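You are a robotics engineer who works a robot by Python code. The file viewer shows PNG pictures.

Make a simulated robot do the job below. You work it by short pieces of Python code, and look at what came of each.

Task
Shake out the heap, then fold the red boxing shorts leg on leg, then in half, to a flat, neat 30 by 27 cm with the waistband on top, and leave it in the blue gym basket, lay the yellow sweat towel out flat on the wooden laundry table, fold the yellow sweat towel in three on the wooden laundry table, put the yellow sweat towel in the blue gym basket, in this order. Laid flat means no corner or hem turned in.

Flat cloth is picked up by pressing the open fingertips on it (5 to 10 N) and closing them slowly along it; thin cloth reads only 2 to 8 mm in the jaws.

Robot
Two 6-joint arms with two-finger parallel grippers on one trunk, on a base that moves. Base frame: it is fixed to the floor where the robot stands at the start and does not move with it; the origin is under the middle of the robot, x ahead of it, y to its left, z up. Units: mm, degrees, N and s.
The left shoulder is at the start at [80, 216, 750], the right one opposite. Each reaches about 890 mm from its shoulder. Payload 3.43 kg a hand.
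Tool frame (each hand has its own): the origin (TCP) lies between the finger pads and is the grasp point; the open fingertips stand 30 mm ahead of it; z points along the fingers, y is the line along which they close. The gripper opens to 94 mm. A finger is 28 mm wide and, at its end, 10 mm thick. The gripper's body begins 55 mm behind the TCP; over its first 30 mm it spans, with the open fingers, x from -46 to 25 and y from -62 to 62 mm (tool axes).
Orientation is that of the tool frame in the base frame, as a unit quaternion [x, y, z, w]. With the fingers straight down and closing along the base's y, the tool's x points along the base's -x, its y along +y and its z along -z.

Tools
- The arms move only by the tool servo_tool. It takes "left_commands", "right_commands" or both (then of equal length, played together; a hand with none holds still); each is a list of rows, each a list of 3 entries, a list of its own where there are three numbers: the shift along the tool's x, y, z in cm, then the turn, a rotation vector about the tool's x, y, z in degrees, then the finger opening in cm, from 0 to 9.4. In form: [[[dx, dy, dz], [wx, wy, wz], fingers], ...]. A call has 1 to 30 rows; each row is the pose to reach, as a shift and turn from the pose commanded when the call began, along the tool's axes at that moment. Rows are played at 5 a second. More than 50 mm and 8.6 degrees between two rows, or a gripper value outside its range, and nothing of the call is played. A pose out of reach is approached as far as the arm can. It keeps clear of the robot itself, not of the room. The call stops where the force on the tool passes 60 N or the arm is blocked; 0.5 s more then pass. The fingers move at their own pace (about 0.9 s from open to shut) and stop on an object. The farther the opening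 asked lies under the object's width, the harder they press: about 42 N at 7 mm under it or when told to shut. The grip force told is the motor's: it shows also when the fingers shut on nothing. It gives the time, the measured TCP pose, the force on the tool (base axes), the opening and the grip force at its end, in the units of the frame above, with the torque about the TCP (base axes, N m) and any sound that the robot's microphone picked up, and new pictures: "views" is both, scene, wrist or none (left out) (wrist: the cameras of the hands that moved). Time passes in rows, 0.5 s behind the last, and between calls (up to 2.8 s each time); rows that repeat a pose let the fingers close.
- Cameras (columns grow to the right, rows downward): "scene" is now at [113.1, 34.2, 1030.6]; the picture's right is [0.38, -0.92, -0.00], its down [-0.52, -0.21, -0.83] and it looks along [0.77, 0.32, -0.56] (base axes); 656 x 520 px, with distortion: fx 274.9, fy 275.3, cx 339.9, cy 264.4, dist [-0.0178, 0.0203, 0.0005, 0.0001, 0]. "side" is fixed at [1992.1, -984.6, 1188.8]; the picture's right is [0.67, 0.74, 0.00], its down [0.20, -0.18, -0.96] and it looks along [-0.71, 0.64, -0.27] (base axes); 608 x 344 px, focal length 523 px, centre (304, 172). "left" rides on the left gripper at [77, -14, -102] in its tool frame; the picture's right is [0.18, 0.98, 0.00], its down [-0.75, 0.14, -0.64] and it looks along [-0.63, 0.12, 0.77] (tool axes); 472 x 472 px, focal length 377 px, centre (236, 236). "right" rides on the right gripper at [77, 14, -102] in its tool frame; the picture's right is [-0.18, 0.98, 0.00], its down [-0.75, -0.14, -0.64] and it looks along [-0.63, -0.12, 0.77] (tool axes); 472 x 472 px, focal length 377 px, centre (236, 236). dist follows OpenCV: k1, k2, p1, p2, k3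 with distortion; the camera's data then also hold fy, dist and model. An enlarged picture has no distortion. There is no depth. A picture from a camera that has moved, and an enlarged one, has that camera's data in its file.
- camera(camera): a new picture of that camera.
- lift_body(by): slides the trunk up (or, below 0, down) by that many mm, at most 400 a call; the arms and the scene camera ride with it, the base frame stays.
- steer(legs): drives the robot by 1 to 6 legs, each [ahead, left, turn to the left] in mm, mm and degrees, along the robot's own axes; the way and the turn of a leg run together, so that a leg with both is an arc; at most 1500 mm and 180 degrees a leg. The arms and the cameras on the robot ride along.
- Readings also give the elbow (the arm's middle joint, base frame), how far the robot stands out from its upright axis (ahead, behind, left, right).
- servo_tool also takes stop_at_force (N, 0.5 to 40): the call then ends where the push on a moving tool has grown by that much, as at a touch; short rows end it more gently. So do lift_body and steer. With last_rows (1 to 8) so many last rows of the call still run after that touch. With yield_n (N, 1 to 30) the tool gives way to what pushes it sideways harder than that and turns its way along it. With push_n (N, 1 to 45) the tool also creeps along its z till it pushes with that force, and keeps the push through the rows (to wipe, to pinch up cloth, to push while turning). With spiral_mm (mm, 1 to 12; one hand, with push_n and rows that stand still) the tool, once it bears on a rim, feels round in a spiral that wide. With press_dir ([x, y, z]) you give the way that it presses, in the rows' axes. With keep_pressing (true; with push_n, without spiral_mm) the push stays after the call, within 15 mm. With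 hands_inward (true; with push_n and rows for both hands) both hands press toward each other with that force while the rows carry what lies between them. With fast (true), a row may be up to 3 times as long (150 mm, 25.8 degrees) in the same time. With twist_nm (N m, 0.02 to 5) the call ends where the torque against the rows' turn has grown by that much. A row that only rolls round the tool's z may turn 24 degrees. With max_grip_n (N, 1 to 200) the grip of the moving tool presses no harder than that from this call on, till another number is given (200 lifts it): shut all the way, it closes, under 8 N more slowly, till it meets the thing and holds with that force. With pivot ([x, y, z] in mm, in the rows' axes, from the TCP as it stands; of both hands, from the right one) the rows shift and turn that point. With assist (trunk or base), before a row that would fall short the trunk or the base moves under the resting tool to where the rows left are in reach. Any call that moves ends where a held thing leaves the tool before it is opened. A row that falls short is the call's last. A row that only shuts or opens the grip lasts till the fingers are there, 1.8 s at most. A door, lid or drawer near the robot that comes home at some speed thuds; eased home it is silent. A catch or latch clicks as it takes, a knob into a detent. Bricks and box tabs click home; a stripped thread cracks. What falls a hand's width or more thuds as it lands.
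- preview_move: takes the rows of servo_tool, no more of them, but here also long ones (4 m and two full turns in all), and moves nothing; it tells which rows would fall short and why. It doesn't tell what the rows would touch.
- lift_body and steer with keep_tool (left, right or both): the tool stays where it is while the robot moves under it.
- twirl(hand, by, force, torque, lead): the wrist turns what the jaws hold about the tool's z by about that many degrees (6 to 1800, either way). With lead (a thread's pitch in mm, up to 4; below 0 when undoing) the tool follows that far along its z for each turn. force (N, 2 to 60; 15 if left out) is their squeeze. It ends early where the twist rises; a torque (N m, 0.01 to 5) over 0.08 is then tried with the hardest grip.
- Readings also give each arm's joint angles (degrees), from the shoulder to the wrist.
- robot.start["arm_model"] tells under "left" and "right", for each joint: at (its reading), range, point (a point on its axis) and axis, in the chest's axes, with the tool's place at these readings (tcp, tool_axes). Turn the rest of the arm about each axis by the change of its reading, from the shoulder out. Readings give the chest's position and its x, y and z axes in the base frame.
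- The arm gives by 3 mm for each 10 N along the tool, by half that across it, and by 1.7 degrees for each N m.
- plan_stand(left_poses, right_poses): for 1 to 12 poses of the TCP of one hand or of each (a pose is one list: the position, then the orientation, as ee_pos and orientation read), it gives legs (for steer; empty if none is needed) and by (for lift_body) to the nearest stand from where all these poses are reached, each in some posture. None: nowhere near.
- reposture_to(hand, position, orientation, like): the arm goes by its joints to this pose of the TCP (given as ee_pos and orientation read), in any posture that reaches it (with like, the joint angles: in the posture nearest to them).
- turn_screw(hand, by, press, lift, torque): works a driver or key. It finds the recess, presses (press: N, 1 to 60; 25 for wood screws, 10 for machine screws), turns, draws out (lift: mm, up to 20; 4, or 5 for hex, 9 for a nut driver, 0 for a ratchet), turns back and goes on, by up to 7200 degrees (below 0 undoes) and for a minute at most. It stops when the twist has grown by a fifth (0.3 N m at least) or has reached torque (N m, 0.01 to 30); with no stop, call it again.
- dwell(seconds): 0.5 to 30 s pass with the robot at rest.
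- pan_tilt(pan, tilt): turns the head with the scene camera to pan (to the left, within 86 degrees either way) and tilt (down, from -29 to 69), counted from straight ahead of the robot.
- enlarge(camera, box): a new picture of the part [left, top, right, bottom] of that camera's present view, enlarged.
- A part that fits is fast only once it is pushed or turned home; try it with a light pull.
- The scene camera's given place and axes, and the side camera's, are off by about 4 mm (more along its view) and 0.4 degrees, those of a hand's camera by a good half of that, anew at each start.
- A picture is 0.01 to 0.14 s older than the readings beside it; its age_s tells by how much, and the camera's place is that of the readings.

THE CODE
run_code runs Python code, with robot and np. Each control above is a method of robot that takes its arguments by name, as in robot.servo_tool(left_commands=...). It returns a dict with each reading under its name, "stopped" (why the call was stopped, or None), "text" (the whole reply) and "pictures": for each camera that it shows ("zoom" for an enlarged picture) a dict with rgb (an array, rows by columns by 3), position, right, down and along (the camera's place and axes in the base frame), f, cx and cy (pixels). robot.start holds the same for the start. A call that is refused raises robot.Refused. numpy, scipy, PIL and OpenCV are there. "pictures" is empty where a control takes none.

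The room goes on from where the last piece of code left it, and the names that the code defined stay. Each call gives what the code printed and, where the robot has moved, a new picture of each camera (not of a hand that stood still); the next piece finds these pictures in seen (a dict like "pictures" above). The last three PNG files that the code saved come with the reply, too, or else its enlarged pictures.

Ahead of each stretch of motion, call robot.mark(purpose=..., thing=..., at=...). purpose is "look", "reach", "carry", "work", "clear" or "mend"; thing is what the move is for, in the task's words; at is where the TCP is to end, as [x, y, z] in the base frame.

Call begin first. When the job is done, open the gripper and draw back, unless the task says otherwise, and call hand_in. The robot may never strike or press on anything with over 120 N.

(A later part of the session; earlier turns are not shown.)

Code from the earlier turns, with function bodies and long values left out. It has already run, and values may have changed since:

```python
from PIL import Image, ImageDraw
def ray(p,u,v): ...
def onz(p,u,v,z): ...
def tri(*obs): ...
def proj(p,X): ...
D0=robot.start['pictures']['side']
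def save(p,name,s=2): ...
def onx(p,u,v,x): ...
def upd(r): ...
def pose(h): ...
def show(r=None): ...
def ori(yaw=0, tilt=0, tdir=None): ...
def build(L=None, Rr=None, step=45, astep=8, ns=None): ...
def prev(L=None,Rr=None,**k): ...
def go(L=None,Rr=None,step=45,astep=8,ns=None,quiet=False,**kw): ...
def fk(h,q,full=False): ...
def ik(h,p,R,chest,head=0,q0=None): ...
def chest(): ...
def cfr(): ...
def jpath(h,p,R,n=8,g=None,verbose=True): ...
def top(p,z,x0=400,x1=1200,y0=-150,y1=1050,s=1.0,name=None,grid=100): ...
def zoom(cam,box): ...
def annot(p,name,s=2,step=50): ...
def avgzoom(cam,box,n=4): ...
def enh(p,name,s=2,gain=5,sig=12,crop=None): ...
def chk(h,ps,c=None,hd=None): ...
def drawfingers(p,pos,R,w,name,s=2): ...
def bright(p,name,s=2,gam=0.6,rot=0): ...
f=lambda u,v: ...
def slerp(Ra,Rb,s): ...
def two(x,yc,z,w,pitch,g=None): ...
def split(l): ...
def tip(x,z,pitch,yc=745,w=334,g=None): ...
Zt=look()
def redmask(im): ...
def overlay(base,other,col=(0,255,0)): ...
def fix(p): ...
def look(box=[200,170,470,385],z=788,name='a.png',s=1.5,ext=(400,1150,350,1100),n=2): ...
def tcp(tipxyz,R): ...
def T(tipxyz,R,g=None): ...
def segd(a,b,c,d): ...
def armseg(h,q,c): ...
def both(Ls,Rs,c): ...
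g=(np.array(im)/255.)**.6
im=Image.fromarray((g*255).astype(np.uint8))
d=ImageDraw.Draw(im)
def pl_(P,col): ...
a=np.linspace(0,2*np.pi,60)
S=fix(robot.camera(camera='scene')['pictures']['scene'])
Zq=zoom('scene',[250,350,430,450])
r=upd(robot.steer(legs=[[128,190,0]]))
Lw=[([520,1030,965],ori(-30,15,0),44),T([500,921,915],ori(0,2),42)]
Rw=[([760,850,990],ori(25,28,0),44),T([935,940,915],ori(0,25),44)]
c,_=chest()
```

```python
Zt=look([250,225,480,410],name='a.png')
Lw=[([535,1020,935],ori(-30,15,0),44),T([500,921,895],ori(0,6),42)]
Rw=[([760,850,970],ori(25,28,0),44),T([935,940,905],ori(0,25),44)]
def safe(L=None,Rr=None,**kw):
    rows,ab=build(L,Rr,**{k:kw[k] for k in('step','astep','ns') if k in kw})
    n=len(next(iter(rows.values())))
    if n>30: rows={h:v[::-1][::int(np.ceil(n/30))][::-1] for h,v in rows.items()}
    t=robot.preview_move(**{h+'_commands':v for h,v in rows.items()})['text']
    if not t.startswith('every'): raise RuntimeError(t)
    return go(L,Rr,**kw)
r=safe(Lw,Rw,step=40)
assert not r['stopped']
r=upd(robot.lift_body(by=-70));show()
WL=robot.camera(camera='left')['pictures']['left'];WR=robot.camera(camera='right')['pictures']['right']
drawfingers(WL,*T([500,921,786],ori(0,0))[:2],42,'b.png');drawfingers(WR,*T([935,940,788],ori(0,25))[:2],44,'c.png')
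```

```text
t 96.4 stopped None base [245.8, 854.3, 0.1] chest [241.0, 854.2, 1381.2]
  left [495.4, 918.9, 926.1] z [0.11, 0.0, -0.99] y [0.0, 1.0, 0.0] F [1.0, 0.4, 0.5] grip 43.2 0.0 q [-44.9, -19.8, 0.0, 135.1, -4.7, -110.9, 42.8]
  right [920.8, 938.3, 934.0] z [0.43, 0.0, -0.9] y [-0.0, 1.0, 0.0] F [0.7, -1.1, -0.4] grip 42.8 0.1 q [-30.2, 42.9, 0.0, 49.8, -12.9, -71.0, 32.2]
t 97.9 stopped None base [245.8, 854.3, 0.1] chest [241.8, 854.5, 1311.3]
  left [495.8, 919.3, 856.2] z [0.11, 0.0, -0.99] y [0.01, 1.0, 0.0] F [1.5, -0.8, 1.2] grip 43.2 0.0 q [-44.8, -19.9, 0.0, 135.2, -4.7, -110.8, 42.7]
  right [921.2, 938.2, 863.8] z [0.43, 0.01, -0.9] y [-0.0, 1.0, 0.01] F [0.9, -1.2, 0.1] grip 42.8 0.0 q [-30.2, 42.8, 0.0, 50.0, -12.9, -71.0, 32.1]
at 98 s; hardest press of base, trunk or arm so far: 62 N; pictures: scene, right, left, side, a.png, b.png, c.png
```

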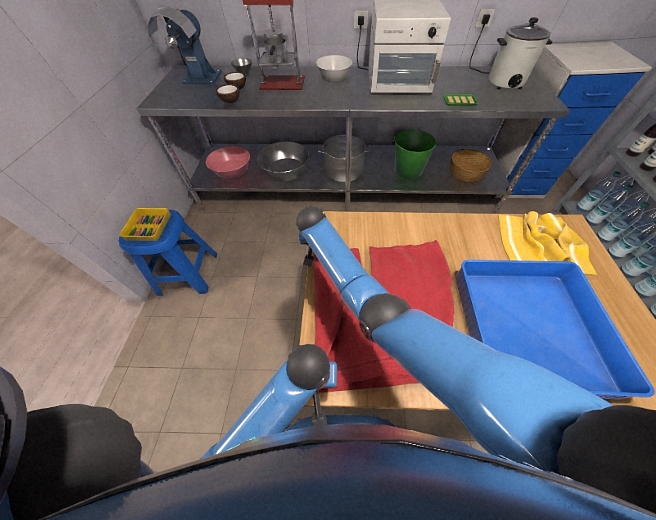

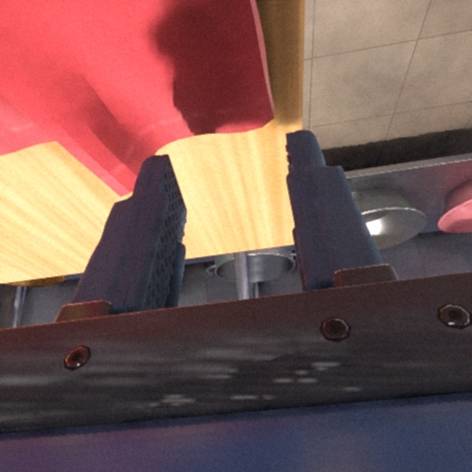

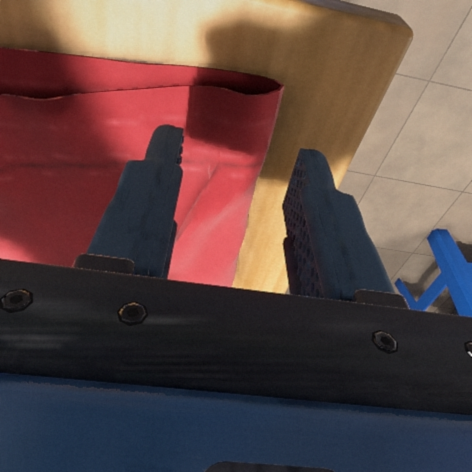

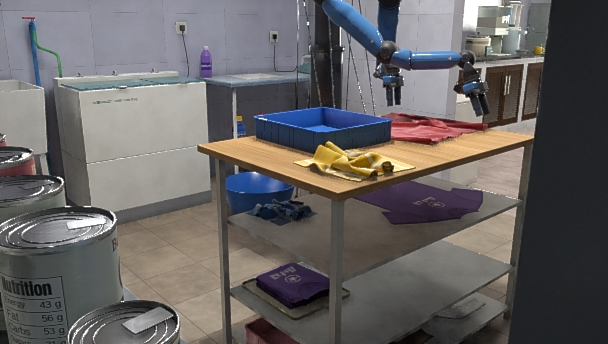

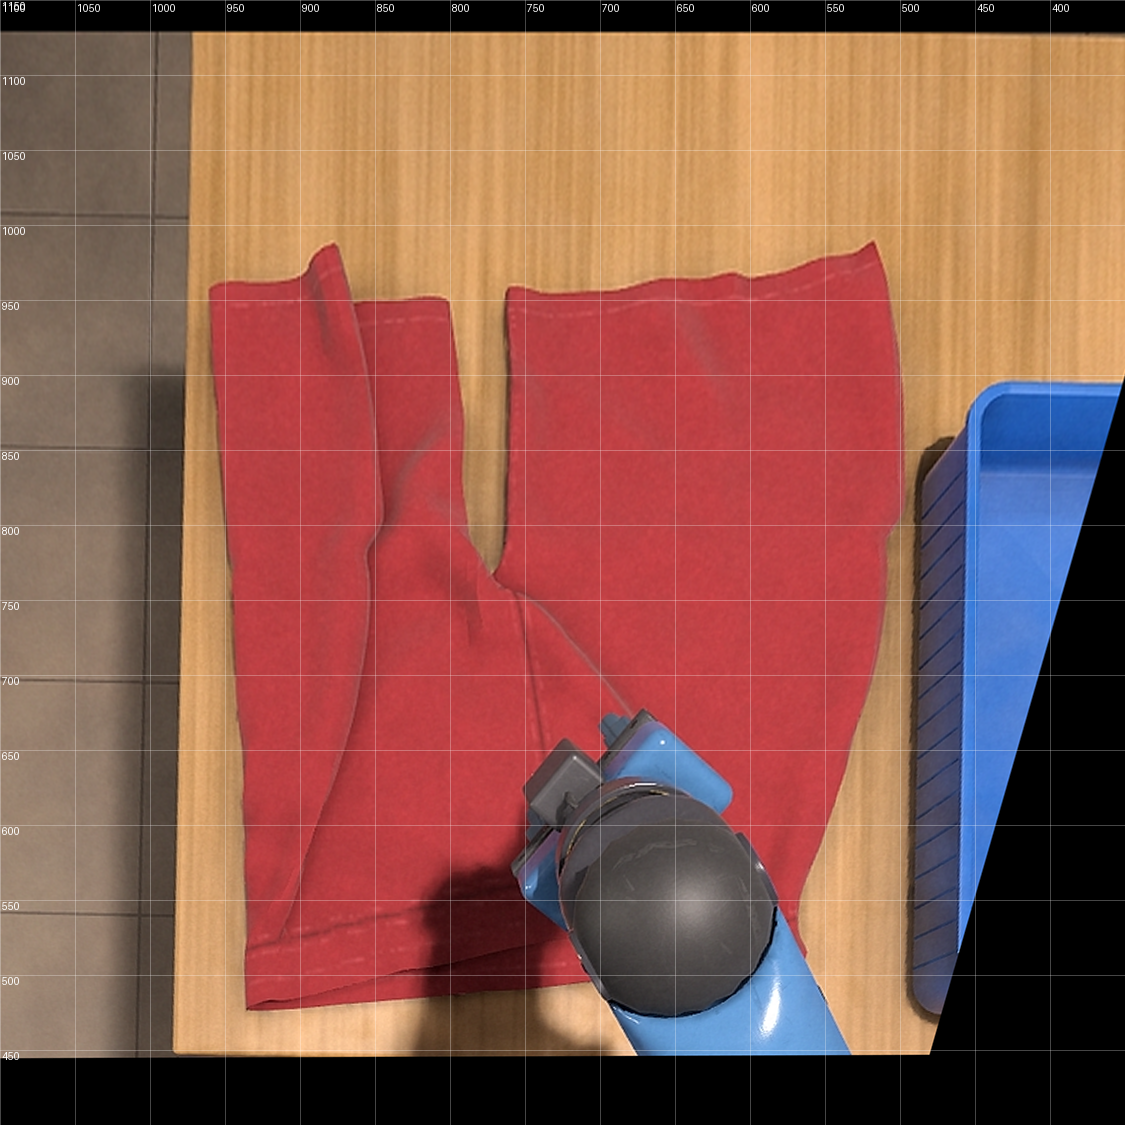

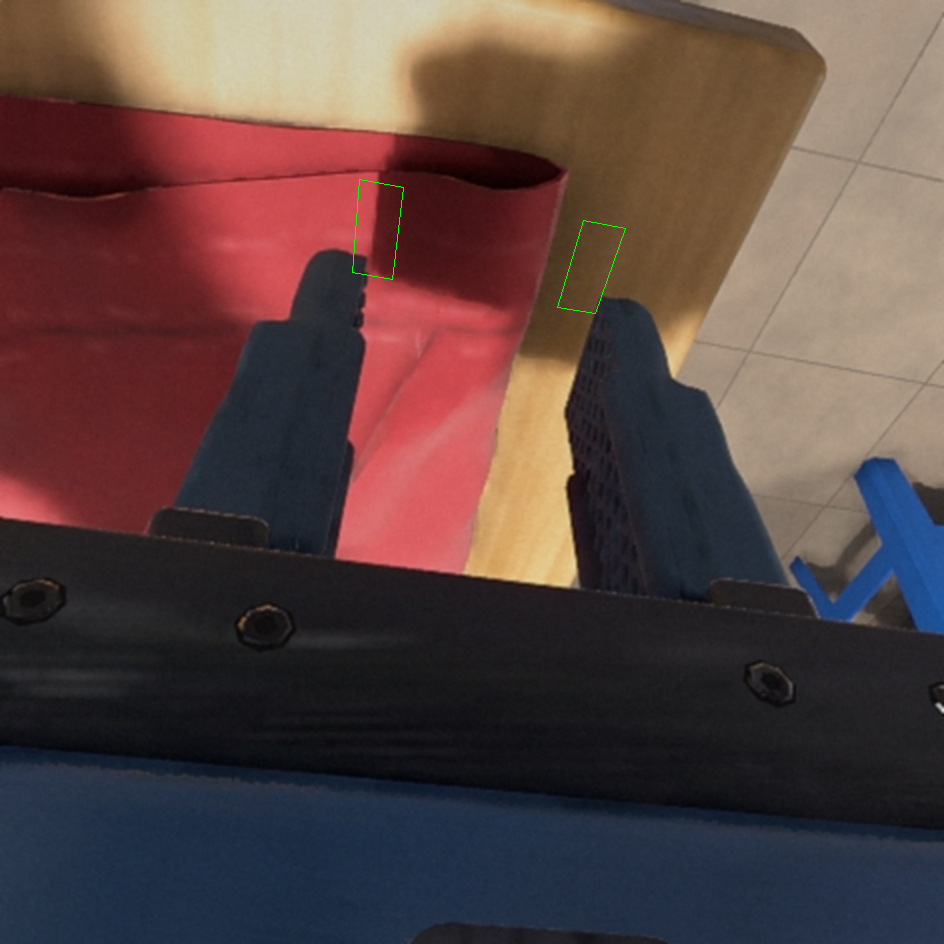

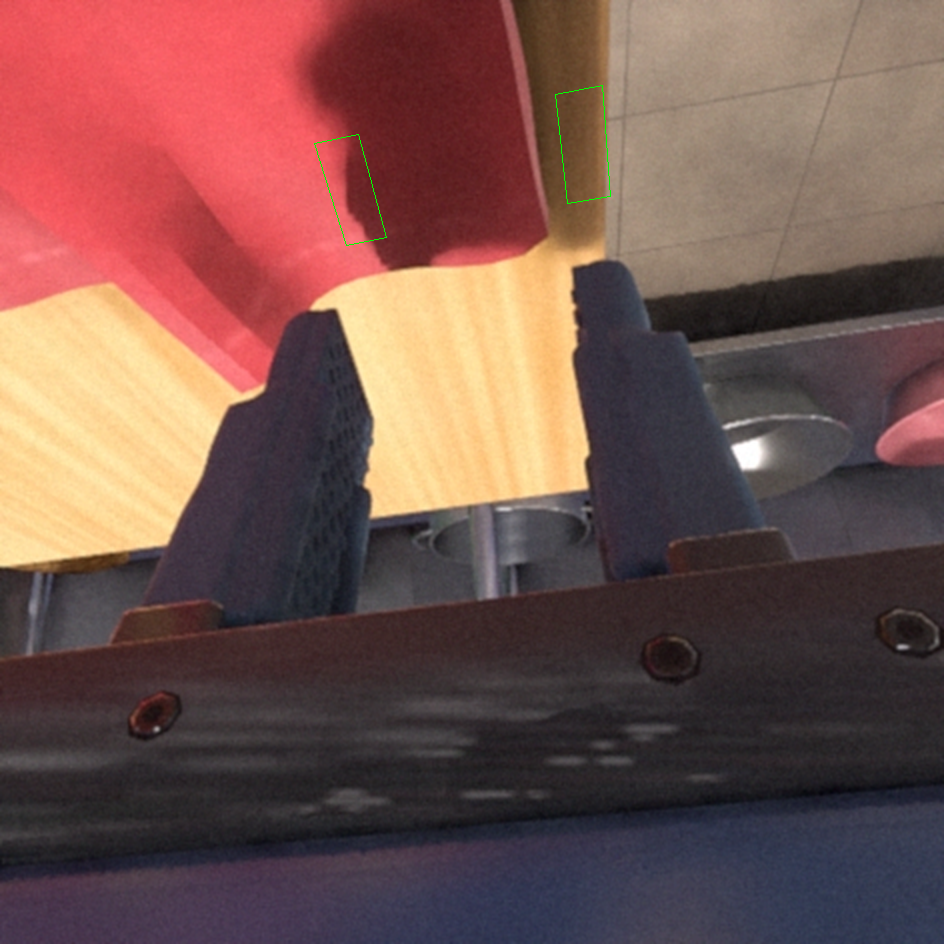

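```python
RLg=ori(0,0);RRg=ori(0,22)
Lw=[T([503,919,797],RLg,42),T([503,919,779],RLg,42)]
Rw=[T([939,938,801.5],RRg,44),T([939,938,783.5],RRg,44)]
r=safe(Lw,Rw,step=[15,9],stop_at_force=6)
r=go([(None,None,None),(None,None,0),(None,None,0)],[(None,None,None),(None,None,0),(None,None,0)],ns=[2,7,1],push_n=7,views='wrist')
```

```text
t 100.7 stopped stopped in row 5 (right hand): the force on the tool changed by as much as was asked; the commanded pose now lies on the row's line, as far along as the tool got base [245.8, 854.3, 0.1] chest [241.3, 854.3, 1311.2]
  left [502.4, 918.8, 814.1] z [-0.0, -0.0, -1.0] y [-0.0, 1.0, 0.0] F [1.9, -0.5, 2.2] grip 43.2 0.1 q [-39.8, -18.0, 0.0, 126.2, 0.1, -108.2, 40.0]
  right [928.2, 938.5, 817.4] z [0.38, -0.01, -0.93] y [-0.0, 1.0, -0.01] F [1.1, -1.4, 1.5] grip 42.8 0.2 q [-29.6, 52.5, 0.0, 23.6, -13.1, -57.5, 34.8]
  >> stopped in row 5 (right hand): the force on the tool changed by as much as was asked; the commanded pose now lies on the row's line, as far along as the tool got
t 114.7 stopped None base [245.8, 854.3, 0.1] chest [240.0, 854.3, 1311.5]
  left [502.2, 918.6, 813.6] z [0.0, -0.0, -1.0] y [-0.01, 1.0, -0.0] F [2.1, 0.2, 7.3] grip 6.4 9.0 q [-39.7, -18.0, 0.0, 126.0, 0.1, -107.9, 40.2]
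  right [929.6, 938.7, 816.6] z [0.37, -0.0, -0.93] y [0.01, 1.0, -0.0] F [-0.5, -2.8, 8.7] grip 6.0 31.5 q [-29.4, 55.4, 0.0, 17.2, -13.3, -54.2, 35.9]
  >> right hand out of reach, approached as far as the arm can: row 10 (row 10: the arm is stretched; short by 0.0 mm and 0.0 degrees)
at 115 s; hardest press of base, trunk or arm so far: 62 N; pictures: scene, right, left, side
```

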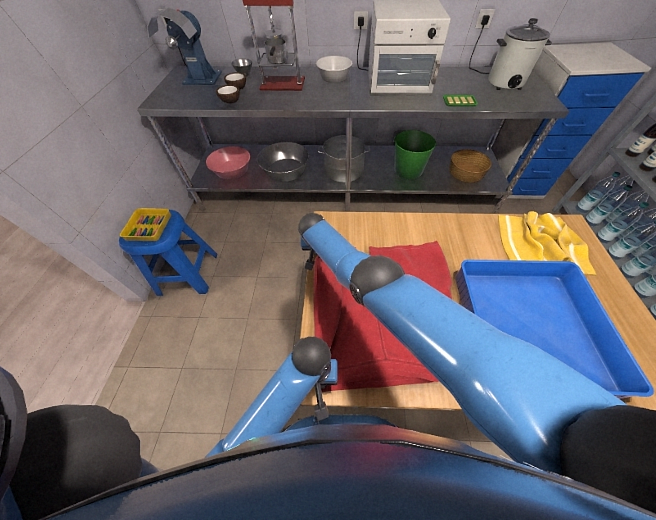

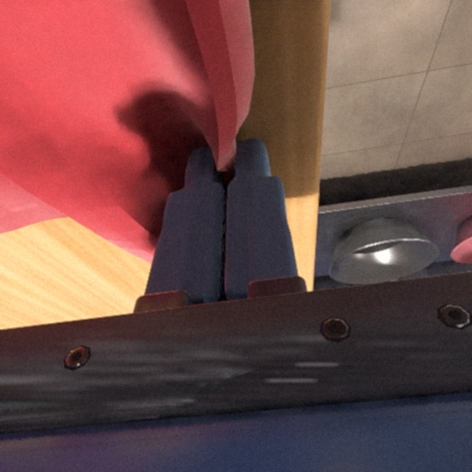

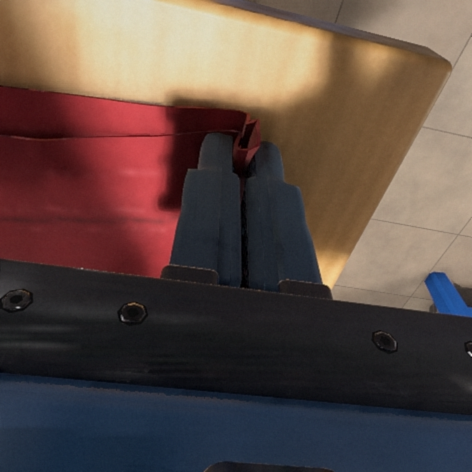

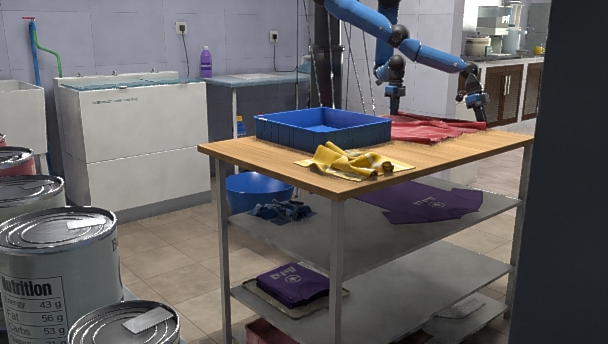

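```python
robot.mark(purpose='work',thing='red boxing shorts',at=[903,1030,842])
Lw=[(None,None,0),T([502,919,795],ori(0,2),0),T([502,919,800],ori(0,4),0)]
Rw=[(None,None,0),T([936,950,812],ori(3,28),0),T([920,1032,817],ori(12,37),0)]
c,_=chest();both(Lw[1:],Rw[1:],c)
r=safe(Lw,Rw,step=[20,15,22],views='wrist')
Zt=look([230,215,480,400],name='a.png')
Zb=zoom('side',[350,70,560,190]);bright(Zb,'b.png',1.6,.8)
```

```text
L [ -41.  -19.  129.   -1. -108.   41.] 0 R [-31.  43.  43. -14. -62.  32.] 0 clear 45
L [ -42.  -20.  130.   -3. -108.   41.] 0 R [-38.  43.  41. -20. -52.  34.] 0 clear 14
t 116.8 stopped None base [245.8, 854.3, 0.1] chest [241.9, 854.3, 1311.9]
  left [501.1, 919.6, 827.1] z [0.07, 0.01, -1.0] y [-0.0, 1.0, 0.01] F [1.6, -0.1, 0.2] grip 6.0 6.7 q [-42.5, -19.6, 0.0, 129.5, -2.9, -107.3, 41.5]
  right [902.7, 1027.6, 836.1] z [0.58, 0.12, -0.8] y [-0.21, 0.98, -0.0] F [0.1, -2.0, 0.1] grip 5.2 27.9 q [-38.2, 43.5, 0.0, 39.9, -19.7, -51.5, 34.1]
at 117 s; hardest press of base, trunk or arm so far: 62 N; pictures: scene, right, left, side, a.png, b.png
```

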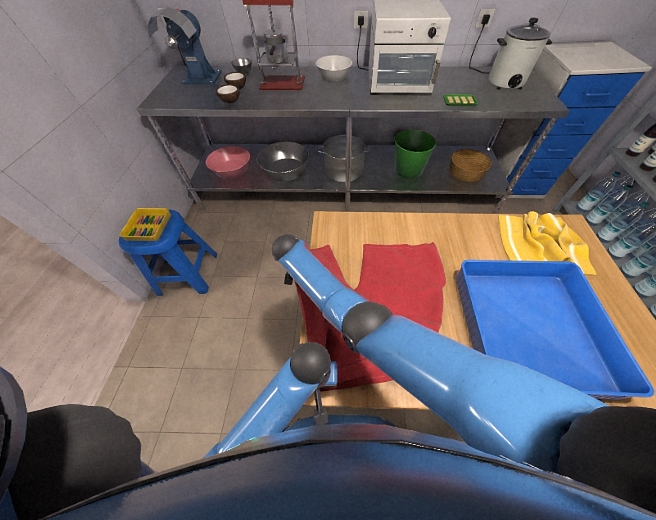

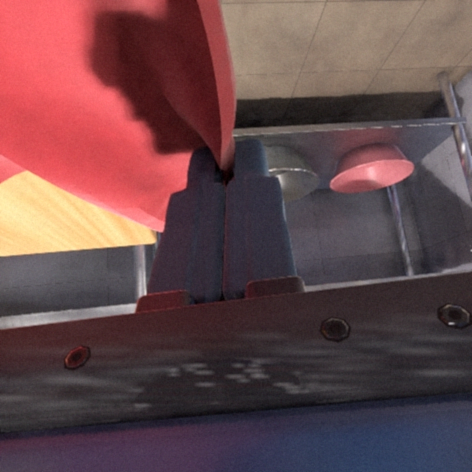

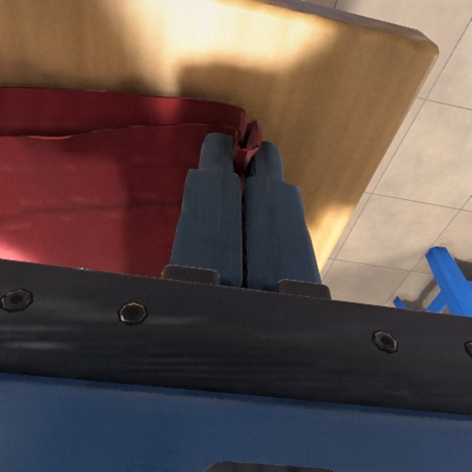

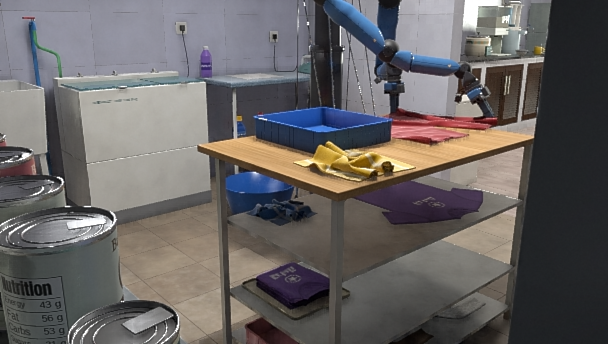

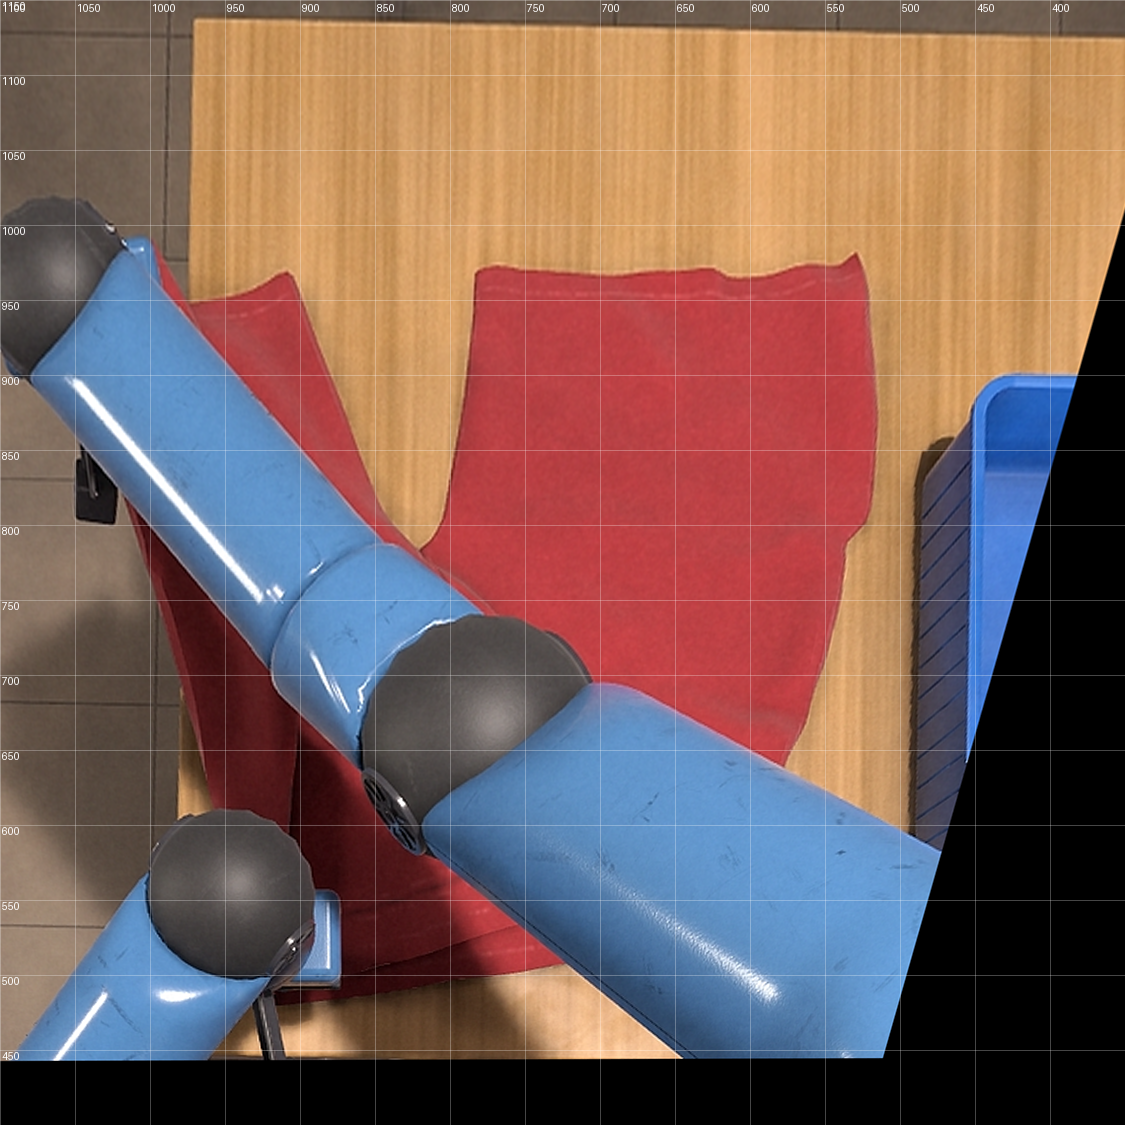

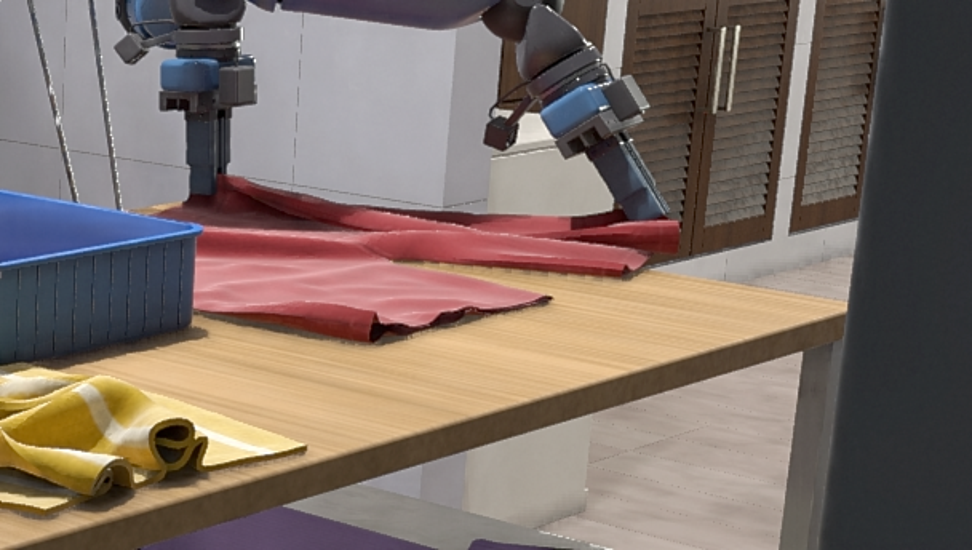

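```python
robot.mark(purpose='work',thing='red boxing shorts',at=[895,940,1040])
Lw=[T([502,908,832],ori(0,12),0),T([503,886,868],ori(0,22),0)]
Rw=[T([915,1005,910],ori(8,38),0),T([905,940,1015],ori(3,40),0)]
c,_=chest();both(Lw,Rw,c)
r=safe(Lw,Rw,step=28,views='wrist')
Zt=look([230,215,480,400],name='a.png')
Zb=zoom('side',[350,40,560,170]);bright(Zb,'b.png',1.6,.8)
```

```text
L [ -51.  -21.  136.  -10. -107.   47.] 0 R [-38.  38.  67. -19. -72.  30.] 0 clear 20
L [ -63.  -20.  140.  -21. -109.   54.] 0 R [-34.  36.  90. -19. -90.  25.] 0 clear 26
Traceback (most recent call last):
  File "code41", line 6, in <module>
    r=safe(Lw,Rw,step=28,views='wrist')
  File "code38", line 10, in safe
    if not t.startswith('every'): raise RuntimeError(t)
                                  ^^^^^^^^^^^^^^^^^^^^^
RuntimeError: left hand would fall short: row 9 (row 9: the arm would meet the robot's body; short by 3.0 mm and 1.0 degrees; no clear posture reaches the last pose from here; it does with the base -71.0 mm ahead and -71.0 to the left; it does with the tool turned by [-14.0, 0.0, -6.0] degrees about the base axes; with assist the robot looks for a place from which the rows are in reach)
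at 117 s; hardest press of base, trunk or arm so far: 62 N; pictures: scene, side
```

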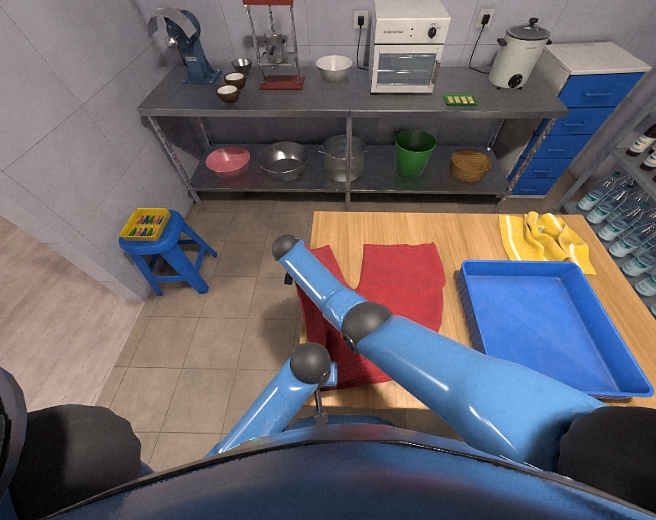

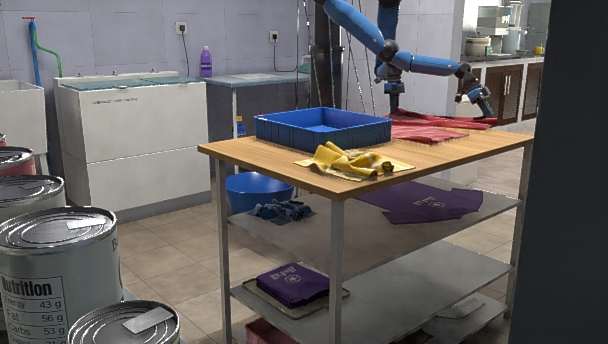

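```python
Lw=[T([503,908,830],ori(0,9),0),T([505,890,862],ori(0,16),0)]
Rw=[T([915,1005,910],ori(8,38),0),T([905,940,1015],ori(3,40),0)]
c,_=chest();both(Lw,Rw,c)
r=safe(Lw,Rw,step=28,views='wrist')
Zt=look([230,215,480,400],name='a.png')
Zb=zoom('side',[350,40,560,170]);bright(Zb,'b.png',1.6,.8)
```

```text
L [ -48.  -19.  135.   -7. -110.   46.] 0 R [-38.  38.  67. -19. -72.  30.] 0 clear 14
L [ -57.  -18.  139.  -14. -111.   50.] 0 R [-34.  36.  90. -19. -90.  25.] 0 clear 20
t 119.8 stopped None base [245.8, 854.3, 0.1] chest [242.0, 854.6, 1311.9]
  left [496.6, 890.5, 891.0] z [0.27, -0.0, -0.96] y [-0.0, 1.0, -0.0] F [1.9, -0.1, -1.0] grip 6.0 7.0 q [-56.4, -17.8, 0.0, 139.0, -14.0, -111.7, 50.2]
  right [883.8, 938.8, 1037.7] z [0.64, 0.04, -0.76] y [-0.05, 1.0, 0.0] F [0.8, -1.7, -1.5] grip 5.2 28.4 q [-34.2, 35.5, 0.0, 90.4, -19.4, -89.9, 24.9]
at 120 s; hardest press of base, trunk or arm so far: 62 N; pictures: scene, right, left, side, a.png, b.png
```

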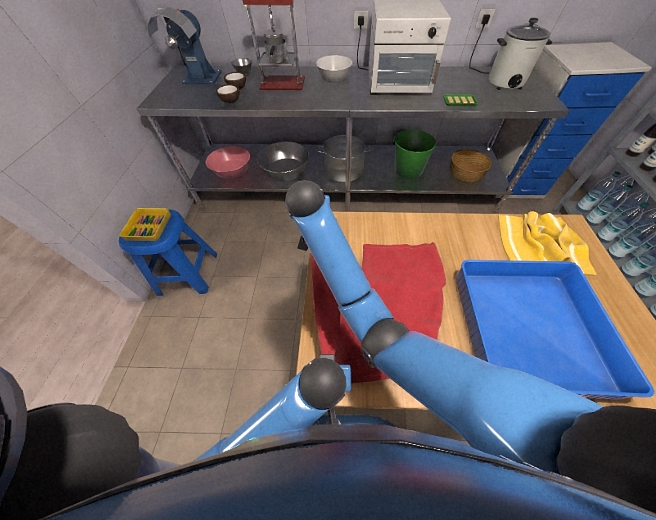

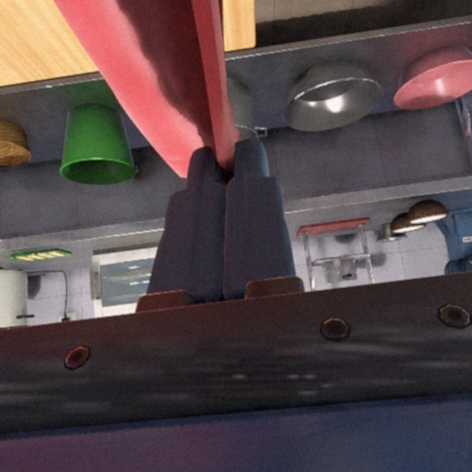

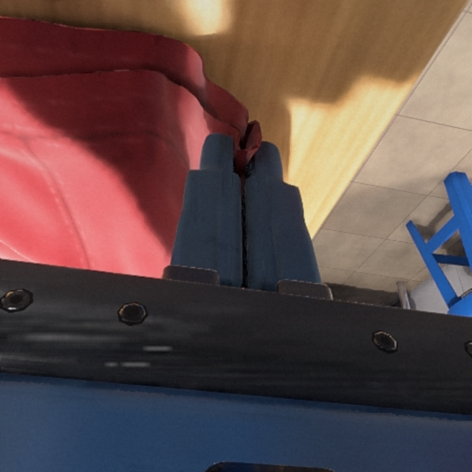

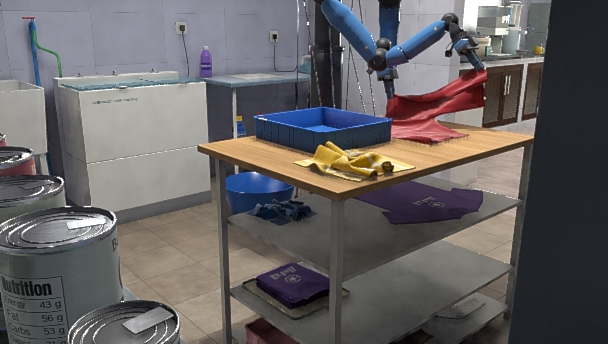

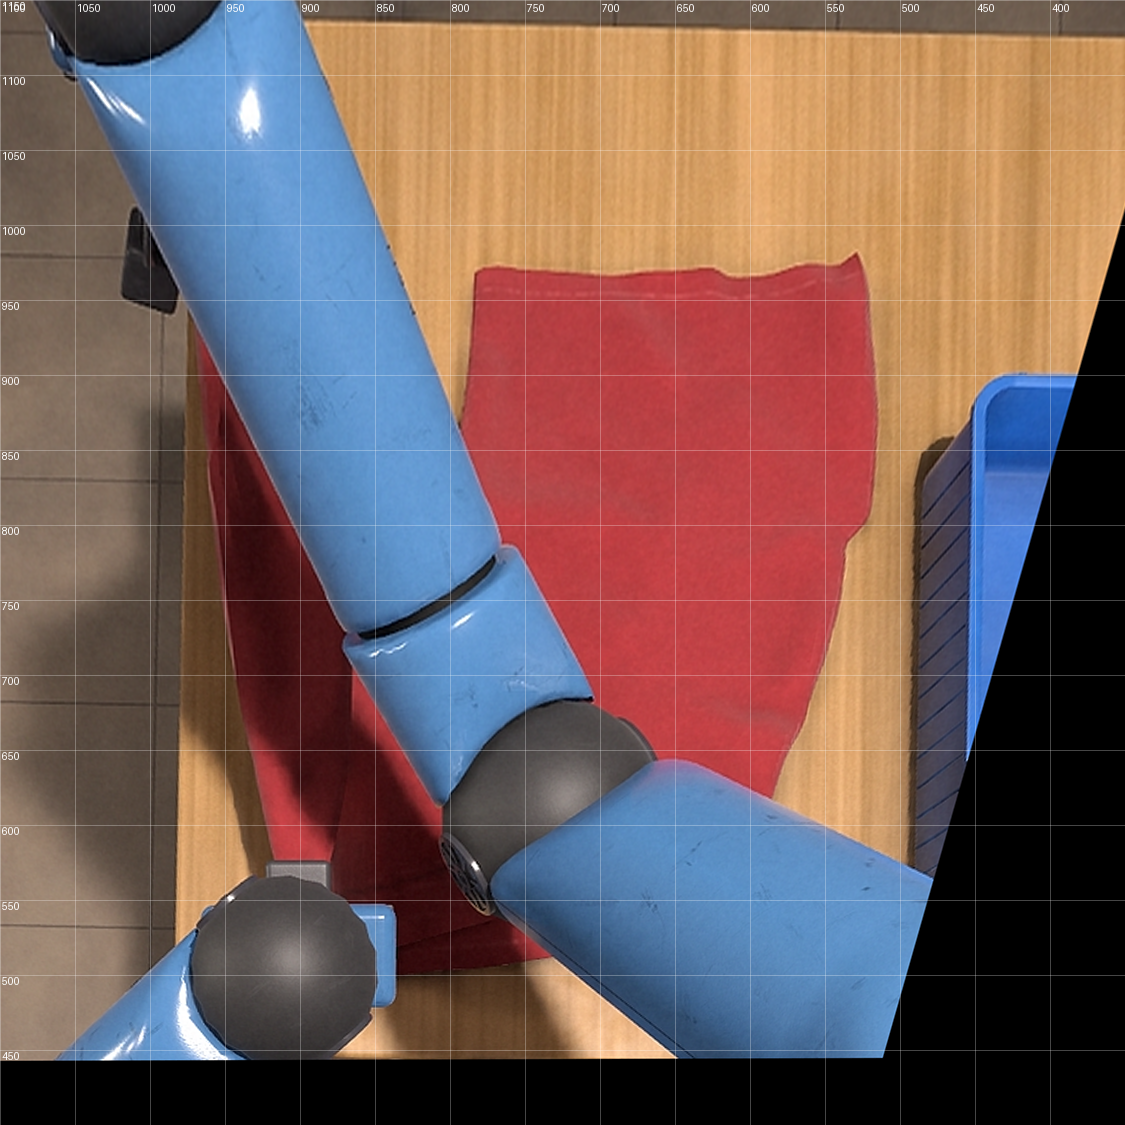

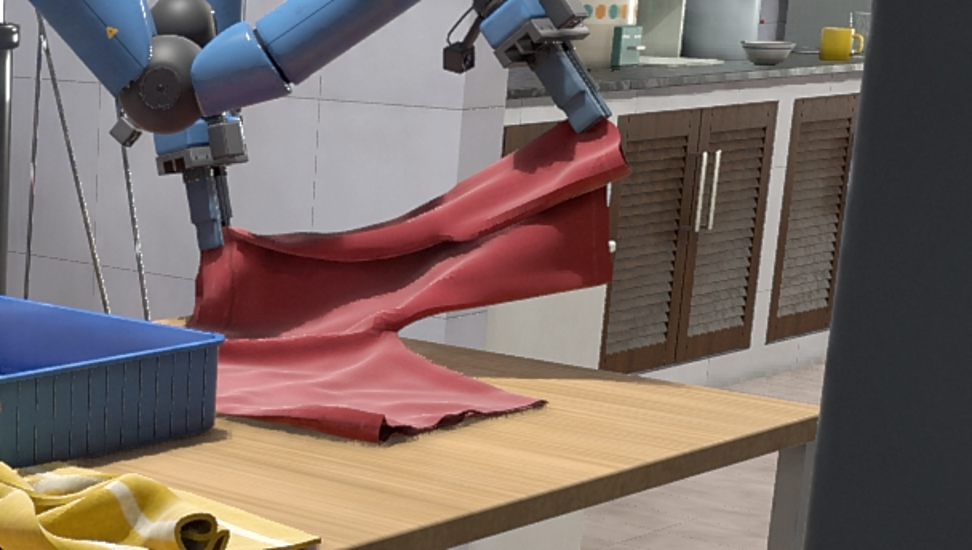

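```python
Zb=avgzoom('side',[420,55,510,125]);bright(Zb,'a.png',2,.6)
Zb2=avgzoom('side',[380,70,470,135]);bright(Zb2,'b.png',2,.6)
Zw=zoom('right',[40,0,300,220]);bright(Zw,'c.png',2,.7)
```

```text
at 120 s; hardest press of base, trunk or arm so far: 62 N; pictures: a.png, b.png, c.png
```

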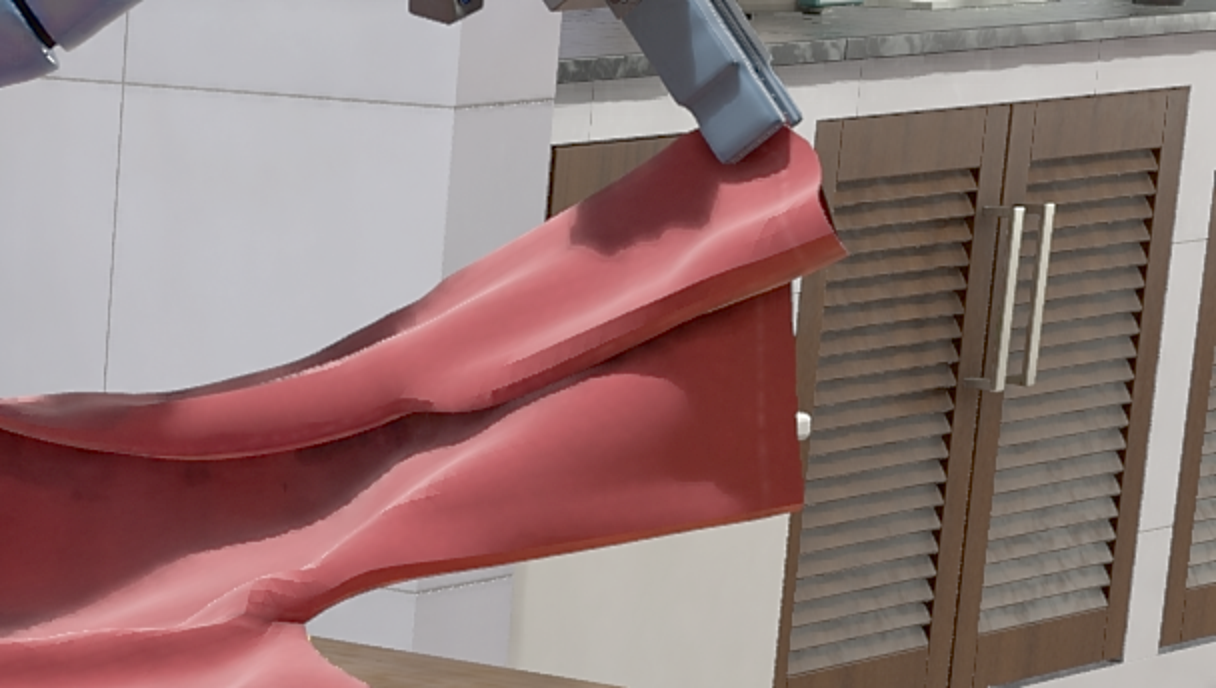

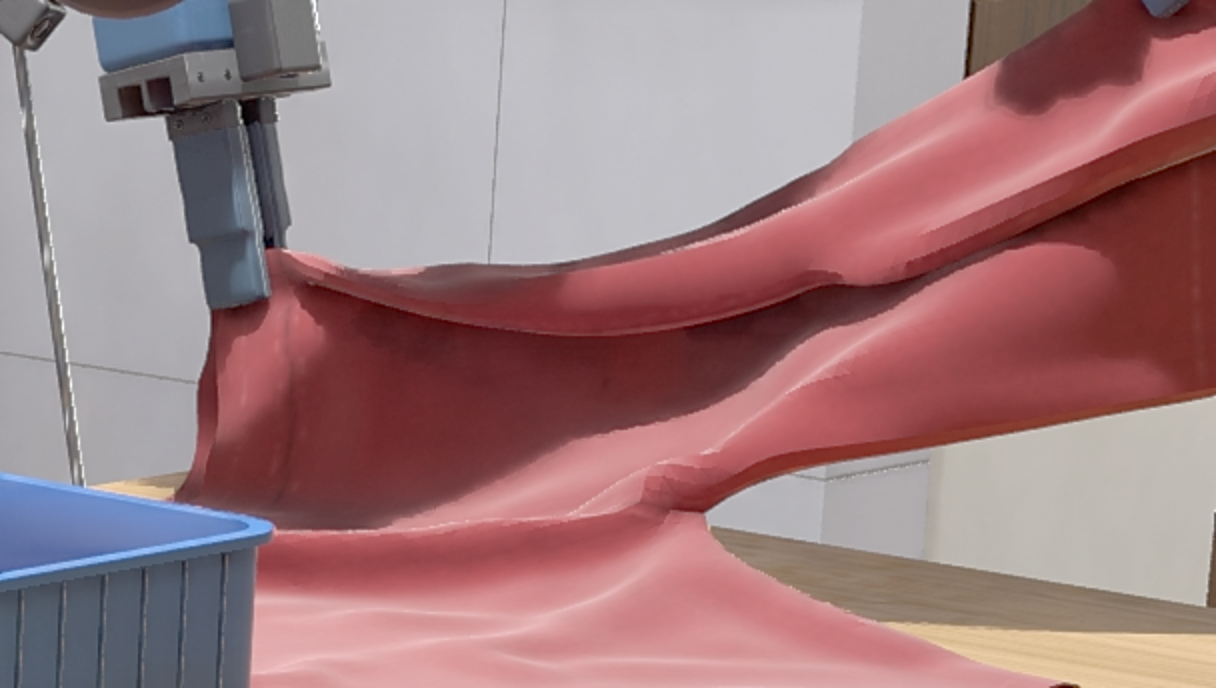

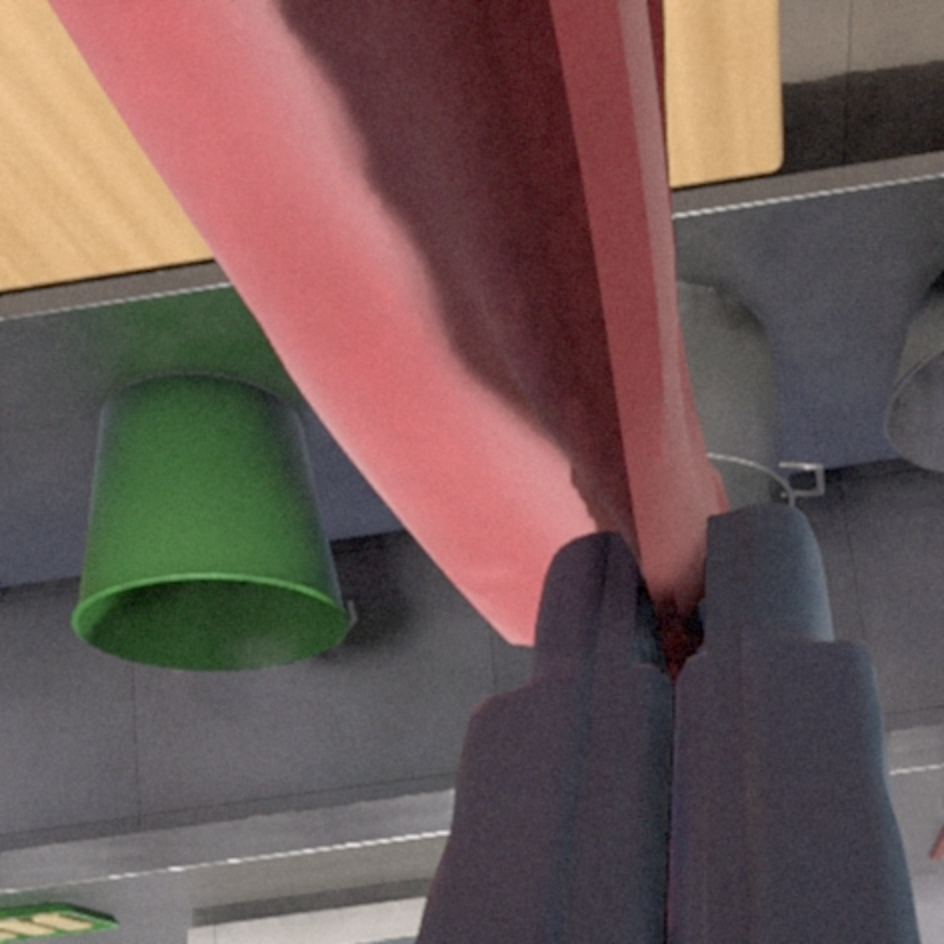

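```python
robot.mark(purpose='mend',thing='red boxing shorts',at=[915,957,830])
Lw=[T([504,892,855],ori(0,14),0),T([504,895,848],ori(0,12),0),T([503,905,828],ori(0,8),0),T([503,914,806],ori(0,4),0)]
Rw=[T([918,830,948],ori(0,32),0),T([926,838,915],ori(0,30),0),T([930,900,848],ori(3,28),0),T([929,957,802],ori(5,28),0)]
r=safe(Lw,Rw,step=28)
assert not r['stopped']
Rw=[(None,None,30),(None,None,30),T([930,948,850],ori(5,28),40),T([940,895,880],ori(5,27),50)]
r=safe(None,Rw,step=25,ns=[2,1,0,0],views='wrist')
WR=r['pictures']['right'];bright(WR,'a.png',2,.8)
Zb=zoom('side',[400,80,520,160]);bright(Zb,'b.png',1.8,.7)
```

```text
t 123.2 stopped None base [245.8, 854.3, 0.1] chest [242.0, 854.9, 1311.9]
  left [501.2, 914.6, 836.1] z [0.07, -0.01, -1.0] y [0.01, 1.0, -0.01] F [1.2, -1.1, 1.3] grip 6.0 7.1 q [-43.3, -18.9, 0.0, 130.7, -2.8, -108.6, 42.0]
  right [915.6, 955.6, 827.7] z [0.47, 0.04, -0.88] y [-0.08, 1.0, -0.0] F [1.6, -0.4, -1.3] grip 5.2 28.5 q [-31.8, 42.3, 0.0, 43.5, -14.2, -61.2, 31.1]
t 125.7 stopped None base [245.8, 854.3, 0.1] chest [241.9, 854.4, 1311.9]
  left [501.3, 914.2, 836.4] z [0.07, -0.0, -1.0] y [0.01, 1.0, -0.0] F [1.2, -1.4, 0.8] grip 6.0 7.0 q [-43.3, -18.9, 0.0, 130.8, -2.9, -108.6, 42.0]
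  right [927.1, 893.7, 908.3] z [0.45, 0.04, -0.89] y [-0.09, 1.0, -0.0] F [0.8, -0.8, -0.9] grip 49.6 0.0 q [-25.6, 37.9, 0.0, 66.4, -9.3, -79.0, 20.0]
at 126 s; hardest press of base, trunk or arm so far: 62 N; pictures: scene, right, left, side, a.png, b.png
```

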